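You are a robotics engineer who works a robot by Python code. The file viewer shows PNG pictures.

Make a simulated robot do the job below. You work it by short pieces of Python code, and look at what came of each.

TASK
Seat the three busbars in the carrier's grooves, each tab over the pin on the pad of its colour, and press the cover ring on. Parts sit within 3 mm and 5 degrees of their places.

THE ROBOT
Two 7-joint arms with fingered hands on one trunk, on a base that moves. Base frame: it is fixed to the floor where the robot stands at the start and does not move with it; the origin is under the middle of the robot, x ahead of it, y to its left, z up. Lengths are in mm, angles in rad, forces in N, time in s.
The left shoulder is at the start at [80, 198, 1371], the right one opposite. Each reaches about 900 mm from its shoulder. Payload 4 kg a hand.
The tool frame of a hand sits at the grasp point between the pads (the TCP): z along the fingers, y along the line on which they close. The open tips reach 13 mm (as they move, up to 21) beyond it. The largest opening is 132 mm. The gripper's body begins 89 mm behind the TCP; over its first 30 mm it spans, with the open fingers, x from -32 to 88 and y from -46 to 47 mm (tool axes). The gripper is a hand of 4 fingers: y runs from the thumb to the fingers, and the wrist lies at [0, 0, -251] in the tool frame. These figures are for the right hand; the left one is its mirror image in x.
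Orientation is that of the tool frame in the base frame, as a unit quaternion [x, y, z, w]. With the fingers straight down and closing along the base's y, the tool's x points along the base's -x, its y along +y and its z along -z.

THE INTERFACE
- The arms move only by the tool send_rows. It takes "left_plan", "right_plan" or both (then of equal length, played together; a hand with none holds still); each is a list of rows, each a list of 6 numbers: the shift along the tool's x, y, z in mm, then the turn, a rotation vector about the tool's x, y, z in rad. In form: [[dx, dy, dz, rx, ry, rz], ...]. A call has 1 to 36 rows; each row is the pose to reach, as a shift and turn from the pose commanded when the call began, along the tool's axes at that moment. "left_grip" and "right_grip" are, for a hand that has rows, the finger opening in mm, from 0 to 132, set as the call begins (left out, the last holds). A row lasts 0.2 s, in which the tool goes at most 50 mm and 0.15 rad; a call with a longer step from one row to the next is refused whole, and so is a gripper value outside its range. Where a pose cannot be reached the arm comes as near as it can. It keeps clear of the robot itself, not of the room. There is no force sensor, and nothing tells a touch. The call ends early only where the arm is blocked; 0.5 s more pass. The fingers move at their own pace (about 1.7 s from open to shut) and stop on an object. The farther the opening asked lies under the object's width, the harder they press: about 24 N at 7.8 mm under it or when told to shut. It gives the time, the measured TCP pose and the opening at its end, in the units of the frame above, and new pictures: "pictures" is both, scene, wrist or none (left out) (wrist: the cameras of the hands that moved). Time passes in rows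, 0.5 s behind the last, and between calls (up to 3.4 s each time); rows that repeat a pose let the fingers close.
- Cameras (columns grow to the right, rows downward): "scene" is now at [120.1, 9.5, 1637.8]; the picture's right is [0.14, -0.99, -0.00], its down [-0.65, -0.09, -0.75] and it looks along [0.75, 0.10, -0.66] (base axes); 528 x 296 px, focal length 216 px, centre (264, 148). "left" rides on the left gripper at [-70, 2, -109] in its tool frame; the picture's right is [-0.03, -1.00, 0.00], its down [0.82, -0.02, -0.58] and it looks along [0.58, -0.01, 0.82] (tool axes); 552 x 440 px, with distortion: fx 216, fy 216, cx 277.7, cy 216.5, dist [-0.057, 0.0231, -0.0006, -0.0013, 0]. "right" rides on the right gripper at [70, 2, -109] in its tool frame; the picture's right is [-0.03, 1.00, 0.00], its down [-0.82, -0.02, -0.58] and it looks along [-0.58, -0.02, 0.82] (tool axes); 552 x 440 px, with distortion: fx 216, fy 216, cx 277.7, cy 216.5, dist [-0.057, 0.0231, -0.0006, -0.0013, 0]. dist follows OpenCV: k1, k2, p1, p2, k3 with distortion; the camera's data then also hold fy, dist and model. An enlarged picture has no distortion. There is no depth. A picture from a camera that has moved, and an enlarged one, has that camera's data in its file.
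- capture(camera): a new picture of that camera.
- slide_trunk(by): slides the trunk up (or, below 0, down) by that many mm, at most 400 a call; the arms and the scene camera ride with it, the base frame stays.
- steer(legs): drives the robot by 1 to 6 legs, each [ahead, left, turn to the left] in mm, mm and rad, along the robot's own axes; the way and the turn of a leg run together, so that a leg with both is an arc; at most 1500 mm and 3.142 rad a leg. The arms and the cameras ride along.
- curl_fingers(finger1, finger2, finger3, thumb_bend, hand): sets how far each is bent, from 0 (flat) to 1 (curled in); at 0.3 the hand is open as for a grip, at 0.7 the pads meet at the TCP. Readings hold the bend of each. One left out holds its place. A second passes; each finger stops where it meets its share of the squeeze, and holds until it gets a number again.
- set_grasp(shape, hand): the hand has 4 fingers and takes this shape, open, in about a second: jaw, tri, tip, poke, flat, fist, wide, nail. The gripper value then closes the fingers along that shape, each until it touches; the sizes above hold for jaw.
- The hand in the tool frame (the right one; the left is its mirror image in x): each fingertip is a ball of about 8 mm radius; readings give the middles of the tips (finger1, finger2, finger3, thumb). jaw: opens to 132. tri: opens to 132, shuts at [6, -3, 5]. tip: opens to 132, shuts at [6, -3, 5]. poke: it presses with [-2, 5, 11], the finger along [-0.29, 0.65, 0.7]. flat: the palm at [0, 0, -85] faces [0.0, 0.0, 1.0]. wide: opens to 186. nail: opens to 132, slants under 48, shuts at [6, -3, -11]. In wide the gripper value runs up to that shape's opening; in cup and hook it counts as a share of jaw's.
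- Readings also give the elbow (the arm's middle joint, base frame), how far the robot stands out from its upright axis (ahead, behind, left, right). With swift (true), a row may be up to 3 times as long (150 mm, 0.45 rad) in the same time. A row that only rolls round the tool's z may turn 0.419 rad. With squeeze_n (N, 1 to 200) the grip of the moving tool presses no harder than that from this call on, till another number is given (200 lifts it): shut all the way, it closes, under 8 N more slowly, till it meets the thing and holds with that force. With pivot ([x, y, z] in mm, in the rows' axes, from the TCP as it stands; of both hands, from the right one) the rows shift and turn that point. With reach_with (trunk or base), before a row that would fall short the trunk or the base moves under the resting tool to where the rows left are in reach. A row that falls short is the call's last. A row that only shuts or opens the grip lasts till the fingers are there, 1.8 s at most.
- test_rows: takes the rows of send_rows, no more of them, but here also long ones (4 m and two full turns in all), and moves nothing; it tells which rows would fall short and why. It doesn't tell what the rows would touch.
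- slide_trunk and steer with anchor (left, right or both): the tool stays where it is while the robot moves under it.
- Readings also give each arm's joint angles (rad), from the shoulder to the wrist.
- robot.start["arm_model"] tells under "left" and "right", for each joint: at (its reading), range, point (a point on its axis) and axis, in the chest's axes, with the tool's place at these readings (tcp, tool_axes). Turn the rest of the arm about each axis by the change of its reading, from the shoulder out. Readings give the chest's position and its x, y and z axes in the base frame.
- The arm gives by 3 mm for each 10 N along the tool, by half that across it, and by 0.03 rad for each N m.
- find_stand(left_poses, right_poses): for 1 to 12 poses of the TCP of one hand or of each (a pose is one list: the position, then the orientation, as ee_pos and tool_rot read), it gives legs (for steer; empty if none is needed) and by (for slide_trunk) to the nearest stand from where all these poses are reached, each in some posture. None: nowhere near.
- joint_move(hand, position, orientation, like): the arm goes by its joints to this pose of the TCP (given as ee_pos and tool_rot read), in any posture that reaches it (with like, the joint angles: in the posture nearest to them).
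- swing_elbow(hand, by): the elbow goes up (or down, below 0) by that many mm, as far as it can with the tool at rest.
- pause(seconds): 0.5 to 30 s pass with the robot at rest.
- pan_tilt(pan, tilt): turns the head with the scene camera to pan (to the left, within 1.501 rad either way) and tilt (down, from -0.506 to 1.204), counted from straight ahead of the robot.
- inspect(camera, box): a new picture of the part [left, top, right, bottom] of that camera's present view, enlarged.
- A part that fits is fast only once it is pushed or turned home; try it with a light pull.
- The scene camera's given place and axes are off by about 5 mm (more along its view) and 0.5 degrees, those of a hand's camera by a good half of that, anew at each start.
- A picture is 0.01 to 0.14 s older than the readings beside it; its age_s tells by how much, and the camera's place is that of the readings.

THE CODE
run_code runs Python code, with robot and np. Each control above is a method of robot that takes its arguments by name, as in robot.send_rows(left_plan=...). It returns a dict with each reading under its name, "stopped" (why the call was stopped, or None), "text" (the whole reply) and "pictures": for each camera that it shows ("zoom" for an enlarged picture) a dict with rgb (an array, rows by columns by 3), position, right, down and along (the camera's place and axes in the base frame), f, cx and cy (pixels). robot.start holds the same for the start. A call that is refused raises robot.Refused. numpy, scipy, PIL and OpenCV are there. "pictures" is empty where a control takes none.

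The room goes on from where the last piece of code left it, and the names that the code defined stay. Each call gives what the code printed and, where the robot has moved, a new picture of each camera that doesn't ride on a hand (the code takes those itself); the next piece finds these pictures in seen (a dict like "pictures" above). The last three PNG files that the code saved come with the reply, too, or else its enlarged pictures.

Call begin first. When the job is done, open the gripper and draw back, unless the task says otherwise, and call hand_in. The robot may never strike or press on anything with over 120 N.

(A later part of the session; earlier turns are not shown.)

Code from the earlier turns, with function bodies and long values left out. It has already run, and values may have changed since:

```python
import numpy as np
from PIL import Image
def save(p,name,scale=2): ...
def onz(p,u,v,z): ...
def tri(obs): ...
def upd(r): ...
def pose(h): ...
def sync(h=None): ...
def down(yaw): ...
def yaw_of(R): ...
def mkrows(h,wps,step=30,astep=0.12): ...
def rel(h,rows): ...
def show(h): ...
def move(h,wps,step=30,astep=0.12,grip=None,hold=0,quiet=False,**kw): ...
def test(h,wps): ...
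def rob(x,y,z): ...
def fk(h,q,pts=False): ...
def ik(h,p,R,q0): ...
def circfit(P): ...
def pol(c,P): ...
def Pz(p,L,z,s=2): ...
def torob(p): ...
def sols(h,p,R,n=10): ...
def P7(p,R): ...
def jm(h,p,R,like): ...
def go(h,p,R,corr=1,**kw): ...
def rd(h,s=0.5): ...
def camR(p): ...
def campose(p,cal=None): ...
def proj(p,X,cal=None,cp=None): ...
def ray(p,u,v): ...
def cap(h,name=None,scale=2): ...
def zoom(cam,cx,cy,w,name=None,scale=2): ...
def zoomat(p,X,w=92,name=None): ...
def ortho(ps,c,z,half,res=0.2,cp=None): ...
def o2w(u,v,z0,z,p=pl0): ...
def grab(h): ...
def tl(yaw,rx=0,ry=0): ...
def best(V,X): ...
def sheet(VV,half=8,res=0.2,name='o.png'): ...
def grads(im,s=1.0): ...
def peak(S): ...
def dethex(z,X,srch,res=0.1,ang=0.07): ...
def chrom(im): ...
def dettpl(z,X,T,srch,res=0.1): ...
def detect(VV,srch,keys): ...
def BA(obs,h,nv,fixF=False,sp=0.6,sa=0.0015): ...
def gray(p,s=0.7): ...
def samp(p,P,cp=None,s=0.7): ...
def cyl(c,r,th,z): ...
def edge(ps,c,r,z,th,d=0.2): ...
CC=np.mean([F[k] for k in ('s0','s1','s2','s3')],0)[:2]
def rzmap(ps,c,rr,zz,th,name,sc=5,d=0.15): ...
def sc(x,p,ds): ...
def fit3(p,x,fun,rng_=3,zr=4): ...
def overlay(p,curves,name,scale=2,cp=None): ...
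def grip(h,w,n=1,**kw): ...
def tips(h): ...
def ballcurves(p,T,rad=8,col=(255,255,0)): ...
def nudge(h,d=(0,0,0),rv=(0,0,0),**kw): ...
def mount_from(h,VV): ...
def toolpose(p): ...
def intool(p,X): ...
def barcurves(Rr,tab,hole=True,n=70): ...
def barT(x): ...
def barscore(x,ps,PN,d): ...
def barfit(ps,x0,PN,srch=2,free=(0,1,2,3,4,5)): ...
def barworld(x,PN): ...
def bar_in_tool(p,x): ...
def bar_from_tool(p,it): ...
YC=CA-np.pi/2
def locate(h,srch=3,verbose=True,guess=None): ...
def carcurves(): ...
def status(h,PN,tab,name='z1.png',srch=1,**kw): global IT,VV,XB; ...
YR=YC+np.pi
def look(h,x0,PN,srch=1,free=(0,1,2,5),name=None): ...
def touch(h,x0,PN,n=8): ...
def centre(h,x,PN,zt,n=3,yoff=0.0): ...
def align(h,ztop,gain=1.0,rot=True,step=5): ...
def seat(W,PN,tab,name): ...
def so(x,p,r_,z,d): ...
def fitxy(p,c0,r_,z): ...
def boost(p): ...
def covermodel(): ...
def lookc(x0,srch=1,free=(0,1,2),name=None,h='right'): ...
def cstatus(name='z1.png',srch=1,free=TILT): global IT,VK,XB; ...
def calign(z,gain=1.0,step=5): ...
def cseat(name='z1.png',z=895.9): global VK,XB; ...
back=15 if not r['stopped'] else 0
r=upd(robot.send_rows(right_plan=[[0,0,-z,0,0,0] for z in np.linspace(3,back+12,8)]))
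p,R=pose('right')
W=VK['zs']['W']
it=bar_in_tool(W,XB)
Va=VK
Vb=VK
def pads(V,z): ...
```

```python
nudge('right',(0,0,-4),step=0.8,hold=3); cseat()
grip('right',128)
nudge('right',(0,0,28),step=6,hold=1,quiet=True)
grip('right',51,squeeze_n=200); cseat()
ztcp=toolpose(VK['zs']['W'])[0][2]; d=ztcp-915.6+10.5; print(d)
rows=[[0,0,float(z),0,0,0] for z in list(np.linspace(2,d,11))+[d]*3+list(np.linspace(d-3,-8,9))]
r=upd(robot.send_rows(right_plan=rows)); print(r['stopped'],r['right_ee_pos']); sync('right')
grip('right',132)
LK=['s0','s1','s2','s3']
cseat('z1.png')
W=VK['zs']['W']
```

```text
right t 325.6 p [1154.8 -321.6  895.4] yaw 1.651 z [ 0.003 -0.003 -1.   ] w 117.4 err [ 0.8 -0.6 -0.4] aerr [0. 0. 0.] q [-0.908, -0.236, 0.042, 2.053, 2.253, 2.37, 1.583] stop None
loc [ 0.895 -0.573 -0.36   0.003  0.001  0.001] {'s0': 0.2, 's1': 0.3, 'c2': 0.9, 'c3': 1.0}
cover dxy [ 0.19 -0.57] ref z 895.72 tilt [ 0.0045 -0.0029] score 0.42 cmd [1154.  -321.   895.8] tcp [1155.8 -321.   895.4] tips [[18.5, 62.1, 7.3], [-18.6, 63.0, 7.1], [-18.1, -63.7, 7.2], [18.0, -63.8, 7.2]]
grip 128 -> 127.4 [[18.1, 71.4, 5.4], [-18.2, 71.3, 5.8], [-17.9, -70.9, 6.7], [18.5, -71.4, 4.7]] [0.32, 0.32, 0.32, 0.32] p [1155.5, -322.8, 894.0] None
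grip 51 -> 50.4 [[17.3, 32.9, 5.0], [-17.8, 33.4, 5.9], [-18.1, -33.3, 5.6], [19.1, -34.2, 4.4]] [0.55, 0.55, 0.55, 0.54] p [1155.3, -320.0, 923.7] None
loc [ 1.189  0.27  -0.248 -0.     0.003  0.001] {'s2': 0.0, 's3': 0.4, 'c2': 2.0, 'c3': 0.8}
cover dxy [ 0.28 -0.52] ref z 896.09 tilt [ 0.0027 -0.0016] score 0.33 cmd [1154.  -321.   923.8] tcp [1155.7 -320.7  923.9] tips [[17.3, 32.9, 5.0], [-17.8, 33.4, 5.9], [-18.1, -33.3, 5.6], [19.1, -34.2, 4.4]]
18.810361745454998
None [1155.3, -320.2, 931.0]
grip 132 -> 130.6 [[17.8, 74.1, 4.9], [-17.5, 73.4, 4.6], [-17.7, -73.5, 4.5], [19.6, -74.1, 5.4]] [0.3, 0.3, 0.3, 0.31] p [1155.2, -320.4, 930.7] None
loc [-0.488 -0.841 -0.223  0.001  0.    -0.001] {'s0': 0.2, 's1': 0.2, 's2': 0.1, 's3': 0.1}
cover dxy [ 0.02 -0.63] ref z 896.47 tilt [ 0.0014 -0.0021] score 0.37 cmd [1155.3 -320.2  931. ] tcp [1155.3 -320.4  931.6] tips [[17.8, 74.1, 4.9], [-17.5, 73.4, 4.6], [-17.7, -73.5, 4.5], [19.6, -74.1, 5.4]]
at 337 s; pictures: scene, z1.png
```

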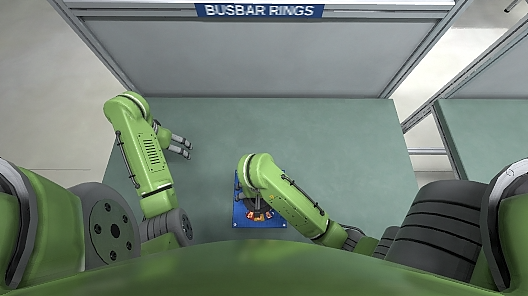

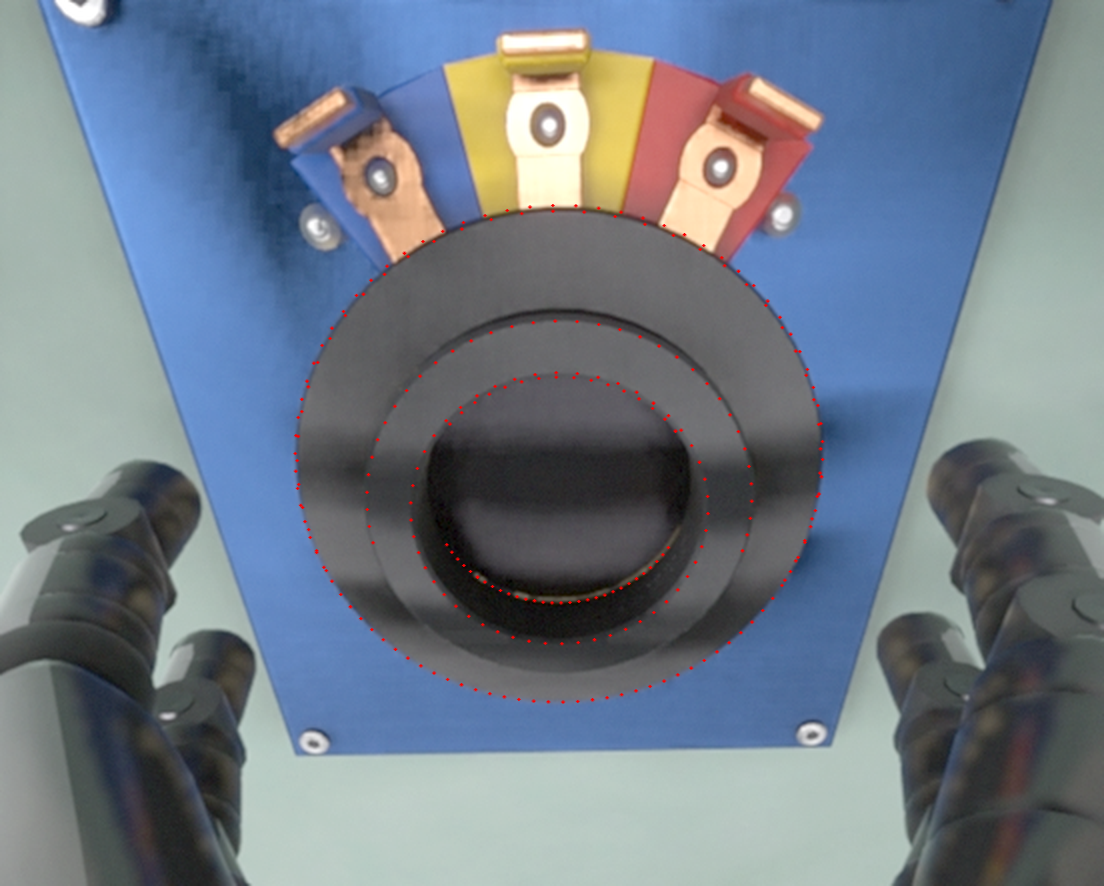

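```python
nudge('right',(0,0,22),step=8,quiet=True)
sync('right'); move('right',[((1300,-290,955),down(YR)),(rob(400,-340,970),down(YR))],step=25)
zoom('scene',260,203,88,'z2')
sync('left'); wp=[((880,-300,960),down(YC-np.pi/2)),((1000,-333,925),tl(YC-np.pi/2,0,0.8))]
r=test('left',wp)
if 'every row is in reach' in r['text']:
    move('left',wp,step=20,astep=0.1)
    pl=cap('left'); zoomat(pl,np.r_[CC+[0,-15],890],150,'z1')
```

```text
right t 342.4 p [1501.  -136.3  968. ] yaw 1.643 z [ 0.001  0.004 -1.   ] w 130.6 err [ 3.2  1.4 -2. ] aerr [ 0.004 -0.001 -0.004] q [0.429, -0.169, 0.511, 1.67, 2.004, 2.69, 0.005] stop None
left hand would fall short: row 3 (row 3: the arm would meet the robot's body; short by 42.0 mm and 0.262 rad; the last pose is in reach with the trunk moved by -500.0 mm; with reach_with the robot looks for a place from which the rows are in reach)
left fingertips at the last pose, as now bent (base frame): [[995.0, -401.0, 912.0], [1020.0, -399.0, 938.0], [1009.0, -263.0, 938.0], [984.0, -265.0, 912.0]]
at 342 s; pictures: scene, z2.png
```

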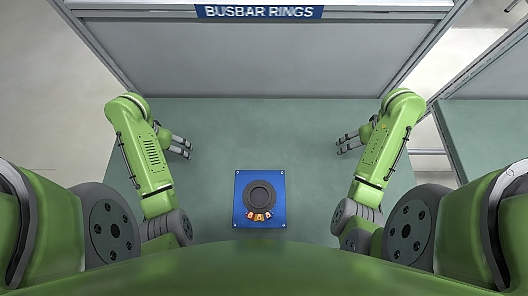

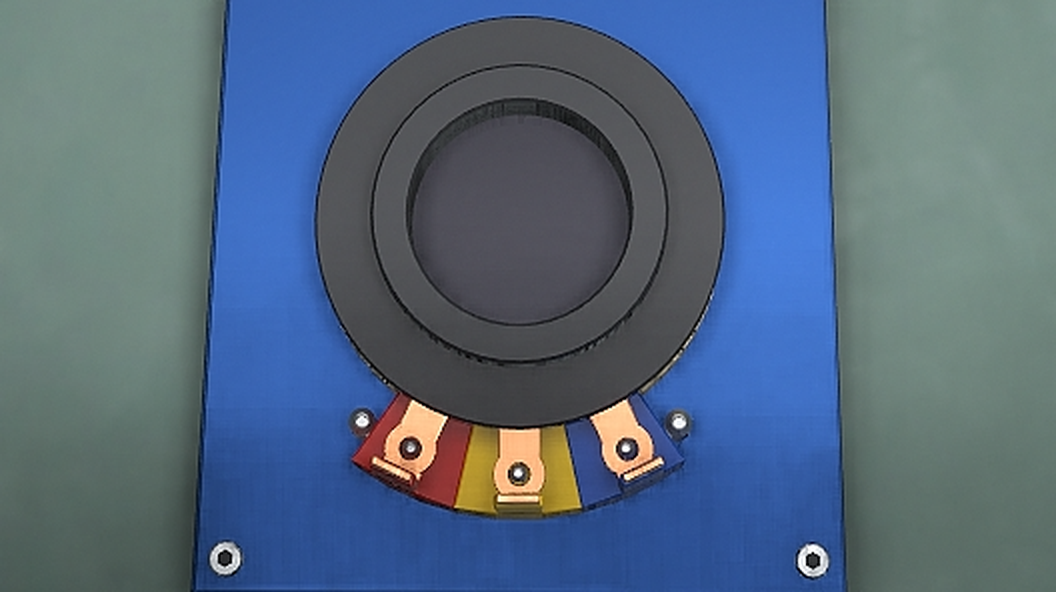

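```python
r=upd(robot.steer(legs=[[-330,0,0]])); sync(); print(r['stopped'],r['robot x, y, heading'])
tp=rob(450,120,925); dv_=CC-tp[:2]; yw=np.arctan2(-dv_[1],-dv_[0]); print(np.linalg.norm(dv_),yw)
wp=[(rob(420,220,960),down(yw)),(tp,tl(yw,0,0.7))]
r=test('left',wp)
if 'every row is in reach' in r['text']:
    move('left',wp,step=20,astep=0.1)
    pl=cap('left'); zoomat(pl,np.r_[CC+[0,-15],890],150,'z1')
```

```text
None [1208.8, -893.7, 1.644]
165.7261462182888 -2.2152386371820687
left hand would fall short: row 2 (row 2: joint 5 at its end (1 is at the shoulder); short by 36.0 mm and 0.227 rad; another posture of the arm reaches the last pose; with reach_with the robot looks for a place from which the rows are in reach)
left fingertips at the last pose, as now bent (base frame): [[1106.0, -506.0, 914.0], [1122.0, -484.0, 937.0], [1013.0, -402.0, 937.0], [997.0, -424.0, 914.0]]
at 345 s; pictures: scene
```

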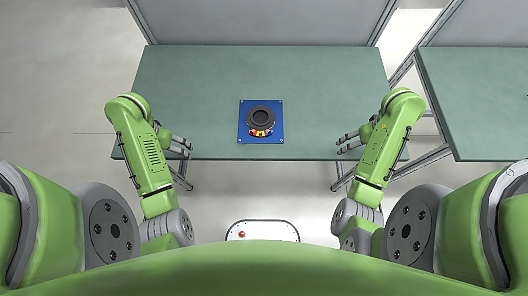

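```python
tp=rob(400,83,925); dv_=CC-tp[:2]; yw=np.arctan2(-dv_[1],-dv_[0]); print(np.linalg.norm(dv_),yw)
wp=[(rob(400,200,960),down(yw)),(tp,tl(yw,0,0.7))]
r=test('left',wp)
if 'every row is in reach' in r['text']:
    move('left',wp,step=20,astep=0.1)
    pl=cap('left'); zoomat(pl,np.r_[CC+[0,-30],890],140,'z1')
```

```text
189.08844278331432 -1.8881327494853517
left hand would fall short: row 2 (row 2: joint 5 at its end (1 is at the shoulder); short by 6.0 mm and 0.035 rad; another posture of the arm reaches the last pose; with reach_with the robot looks for a place from which the rows are in reach)
left fingertips at the last pose, as now bent (base frame): [[1159.0, -535.0, 914.0], [1168.0, -509.0, 937.0], [1039.0, -466.0, 937.0], [1030.0, -493.0, 914.0]]
at 345 s; pictures: scene
```

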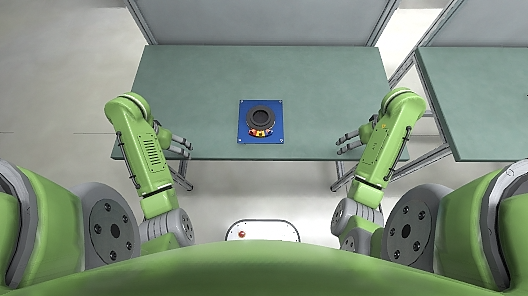

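```python
wp=[(rob(400,200,960),down(yw)),(tp,tl(yw,0,0.55))]
r=test('left',wp)
if 'every row is in reach' in r['text']:
    move('left',wp,step=20,astep=0.1)
    pl=cap('left','l'); zs_=zoomat(pl,np.r_[CC+[0,-30],890],130,'z1')
```

```text
every row is in reach
left fingertips at the last pose, as now bent (base frame): [[1159.0, -537.0, 916.0], [1168.0, -508.0, 934.0], [1039.0, -466.0, 934.0], [1030.0, -495.0, 916.0]]
left t 348.1 p [1098.  -504.9  931.4] yaw -1.890 z [ 0.164  0.496 -0.853] w 118.5 err [ 1.2 -4.1  6.4] aerr [-0.    -0.    -0.001] q [-0.319, -0.644, 0.419, 1.972, 2.777, 1.419, 1.087] stop None
at 348 s; pictures: scene, l.png, z1.png
```

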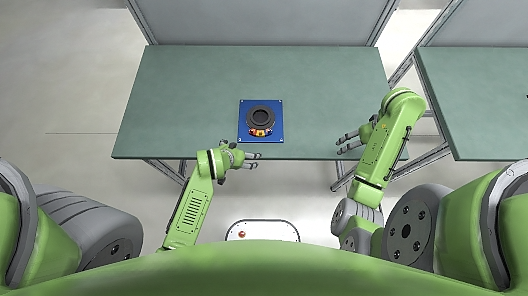

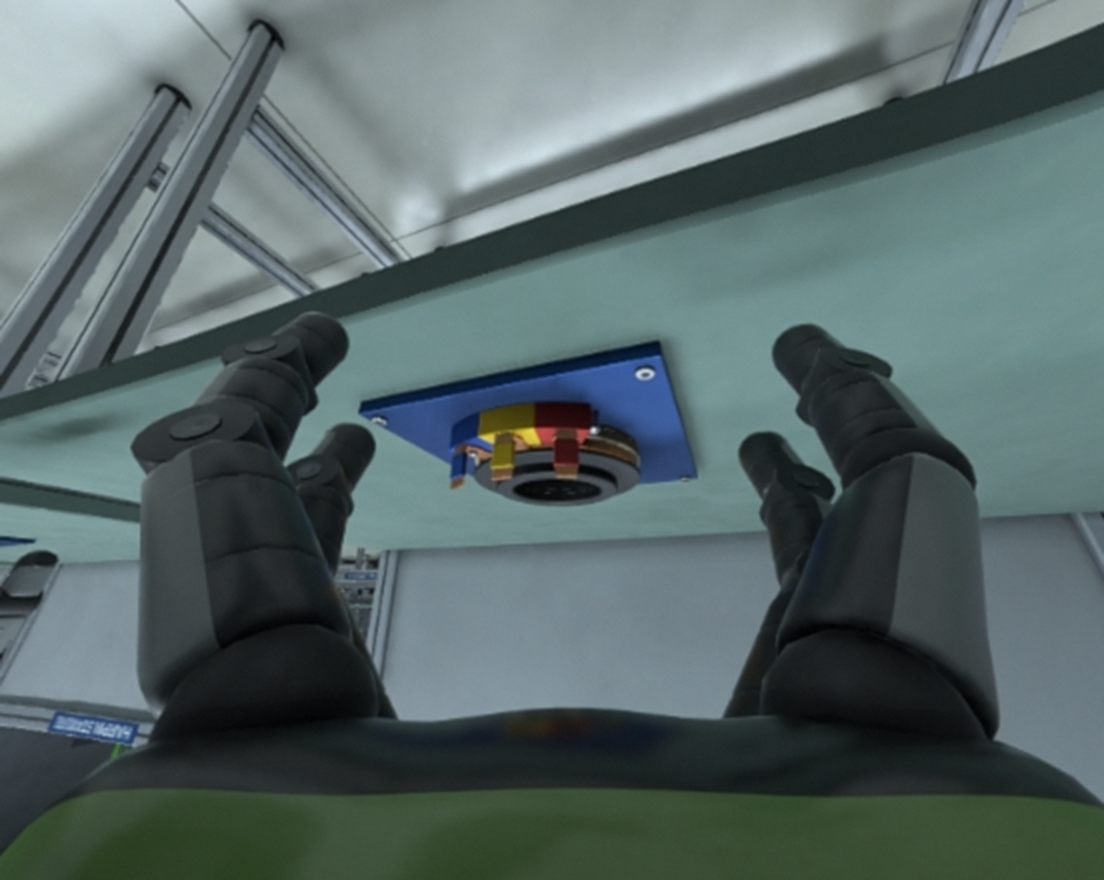

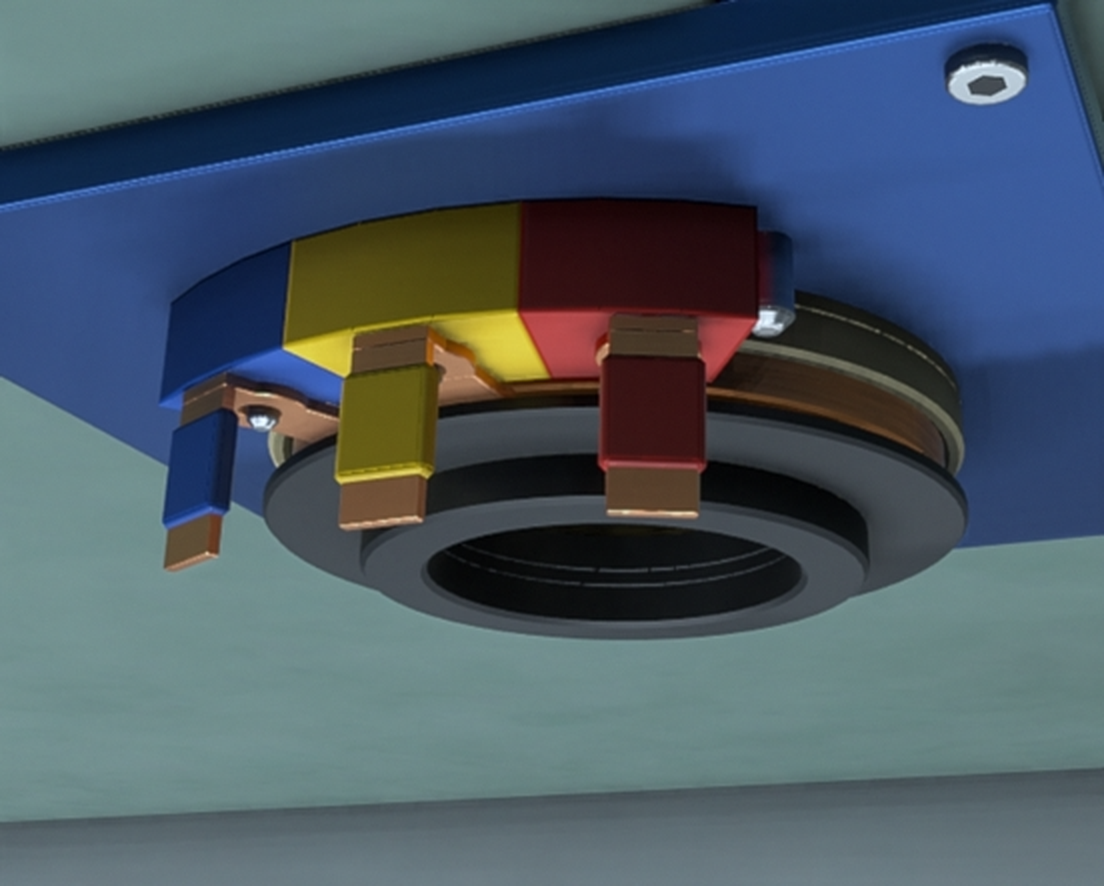

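```python
sync('left'); move('left',[(rob(390,220,965),down(yw)),(rob(370,330,975),down(yw))],step=20,astep=0.1,grip=132)
r=upd(robot.pan_tilt(pan=0,tilt=0.95)); p=r['pictures']['scene']; p['cam']='scene'
zoomat(p,np.r_[CC+[0,-10],890],88,'z1'); print(r['text'])
```

```text
left t 351.5 p [ 853.8 -549.6  970.7] yaw -1.887 z [ 0.004 -0.002 -1.   ] w 131.4 err [ 1.2 -0.5 -4.3] aerr [-0.002 -0.004  0.001] q [0.433, -0.541, 0.983, 1.48, 2.168, 2.489, -0.229] stop None
t: 352.6
left_ee_pos: [854.0, -549.7, 970.8]
left_tool_rot: [0.81, 0.587, 0.0, 0.002]
left_gripper_width: 131.4
left_shape: jaw
left_bend: [0.3, 0.3, 0.3, 0.3]
left_fingertips: [[-18.2, 73.6, 5.1], [18.0, 74.6, 4.7], [18.4, -74.3, 5.0], [-17.8, -74.0, 3.8]]
left_joint angles: [0.431, -0.543, 0.983, 1.482, 2.168, 2.487, -0.227]
left_elbow: [997.2, -811.6, 1152.7]
right_ee_pos: [1523.2, -464.6, 968.3]
right_tool_rot: [0.732, -0.681, 0.0, -0.002]
right_gripper_width: 130.6
right_shape: jaw
right_bend: [0.3, 0.3, 0.3, 0.31]
right_fingertips: [[17.8, 74.1, 4.9], [-17.5, 73.4, 4.6], [-17.7, -73.5, 4.5], [19.6, -74.1, 5.4]]
right_joint angles: [0.428, -0.169, 0.513, 1.67, 2.002, 2.69, 0.003]
right_elbow: [1420.3, -739.3, 1123.5]
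trunk travel left (down, up): [-842.0, -2.0]
robot x, y, heading: [1208.8, -894.0, 1.644]
stands out: [451.0, 275.0, 417.0, 428.0]
chest position: [1209.5, -890.9, 1433.1]
chest axes: [[-0.0749, 0.9972, -0.0013], [-0.9972, -0.0749, 0.0001], [0.0, 0.0013, 1.0]]
head pan, tilt: [0.002, 0.949]
at 353 s; pictures: scene, z1.png
```

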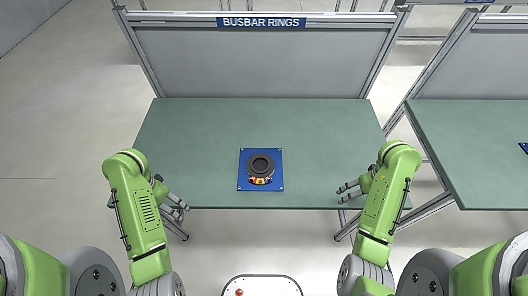

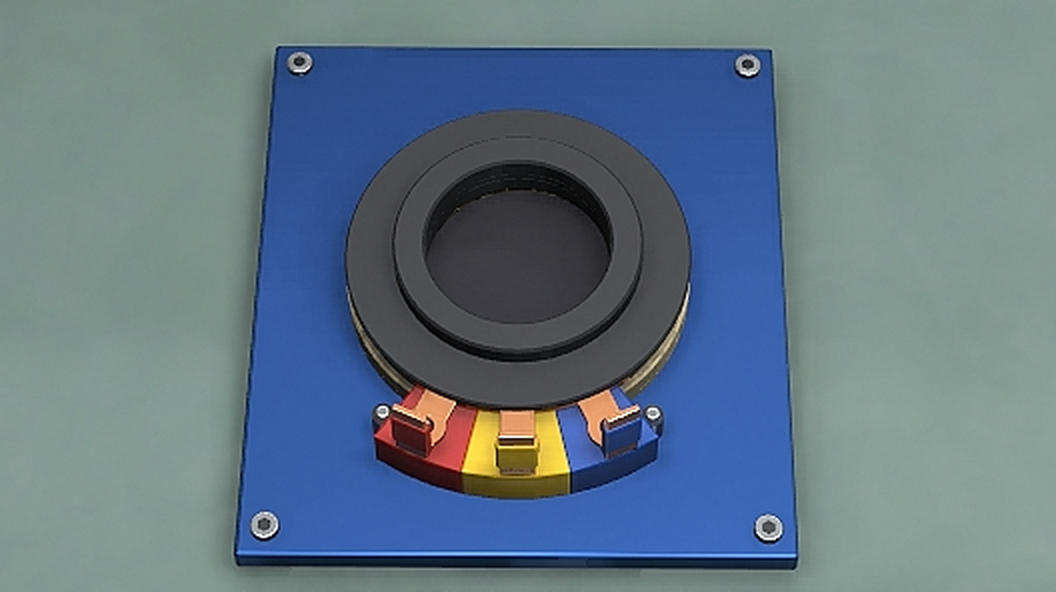

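Request:
hand_in()

```text
Handed in.
```

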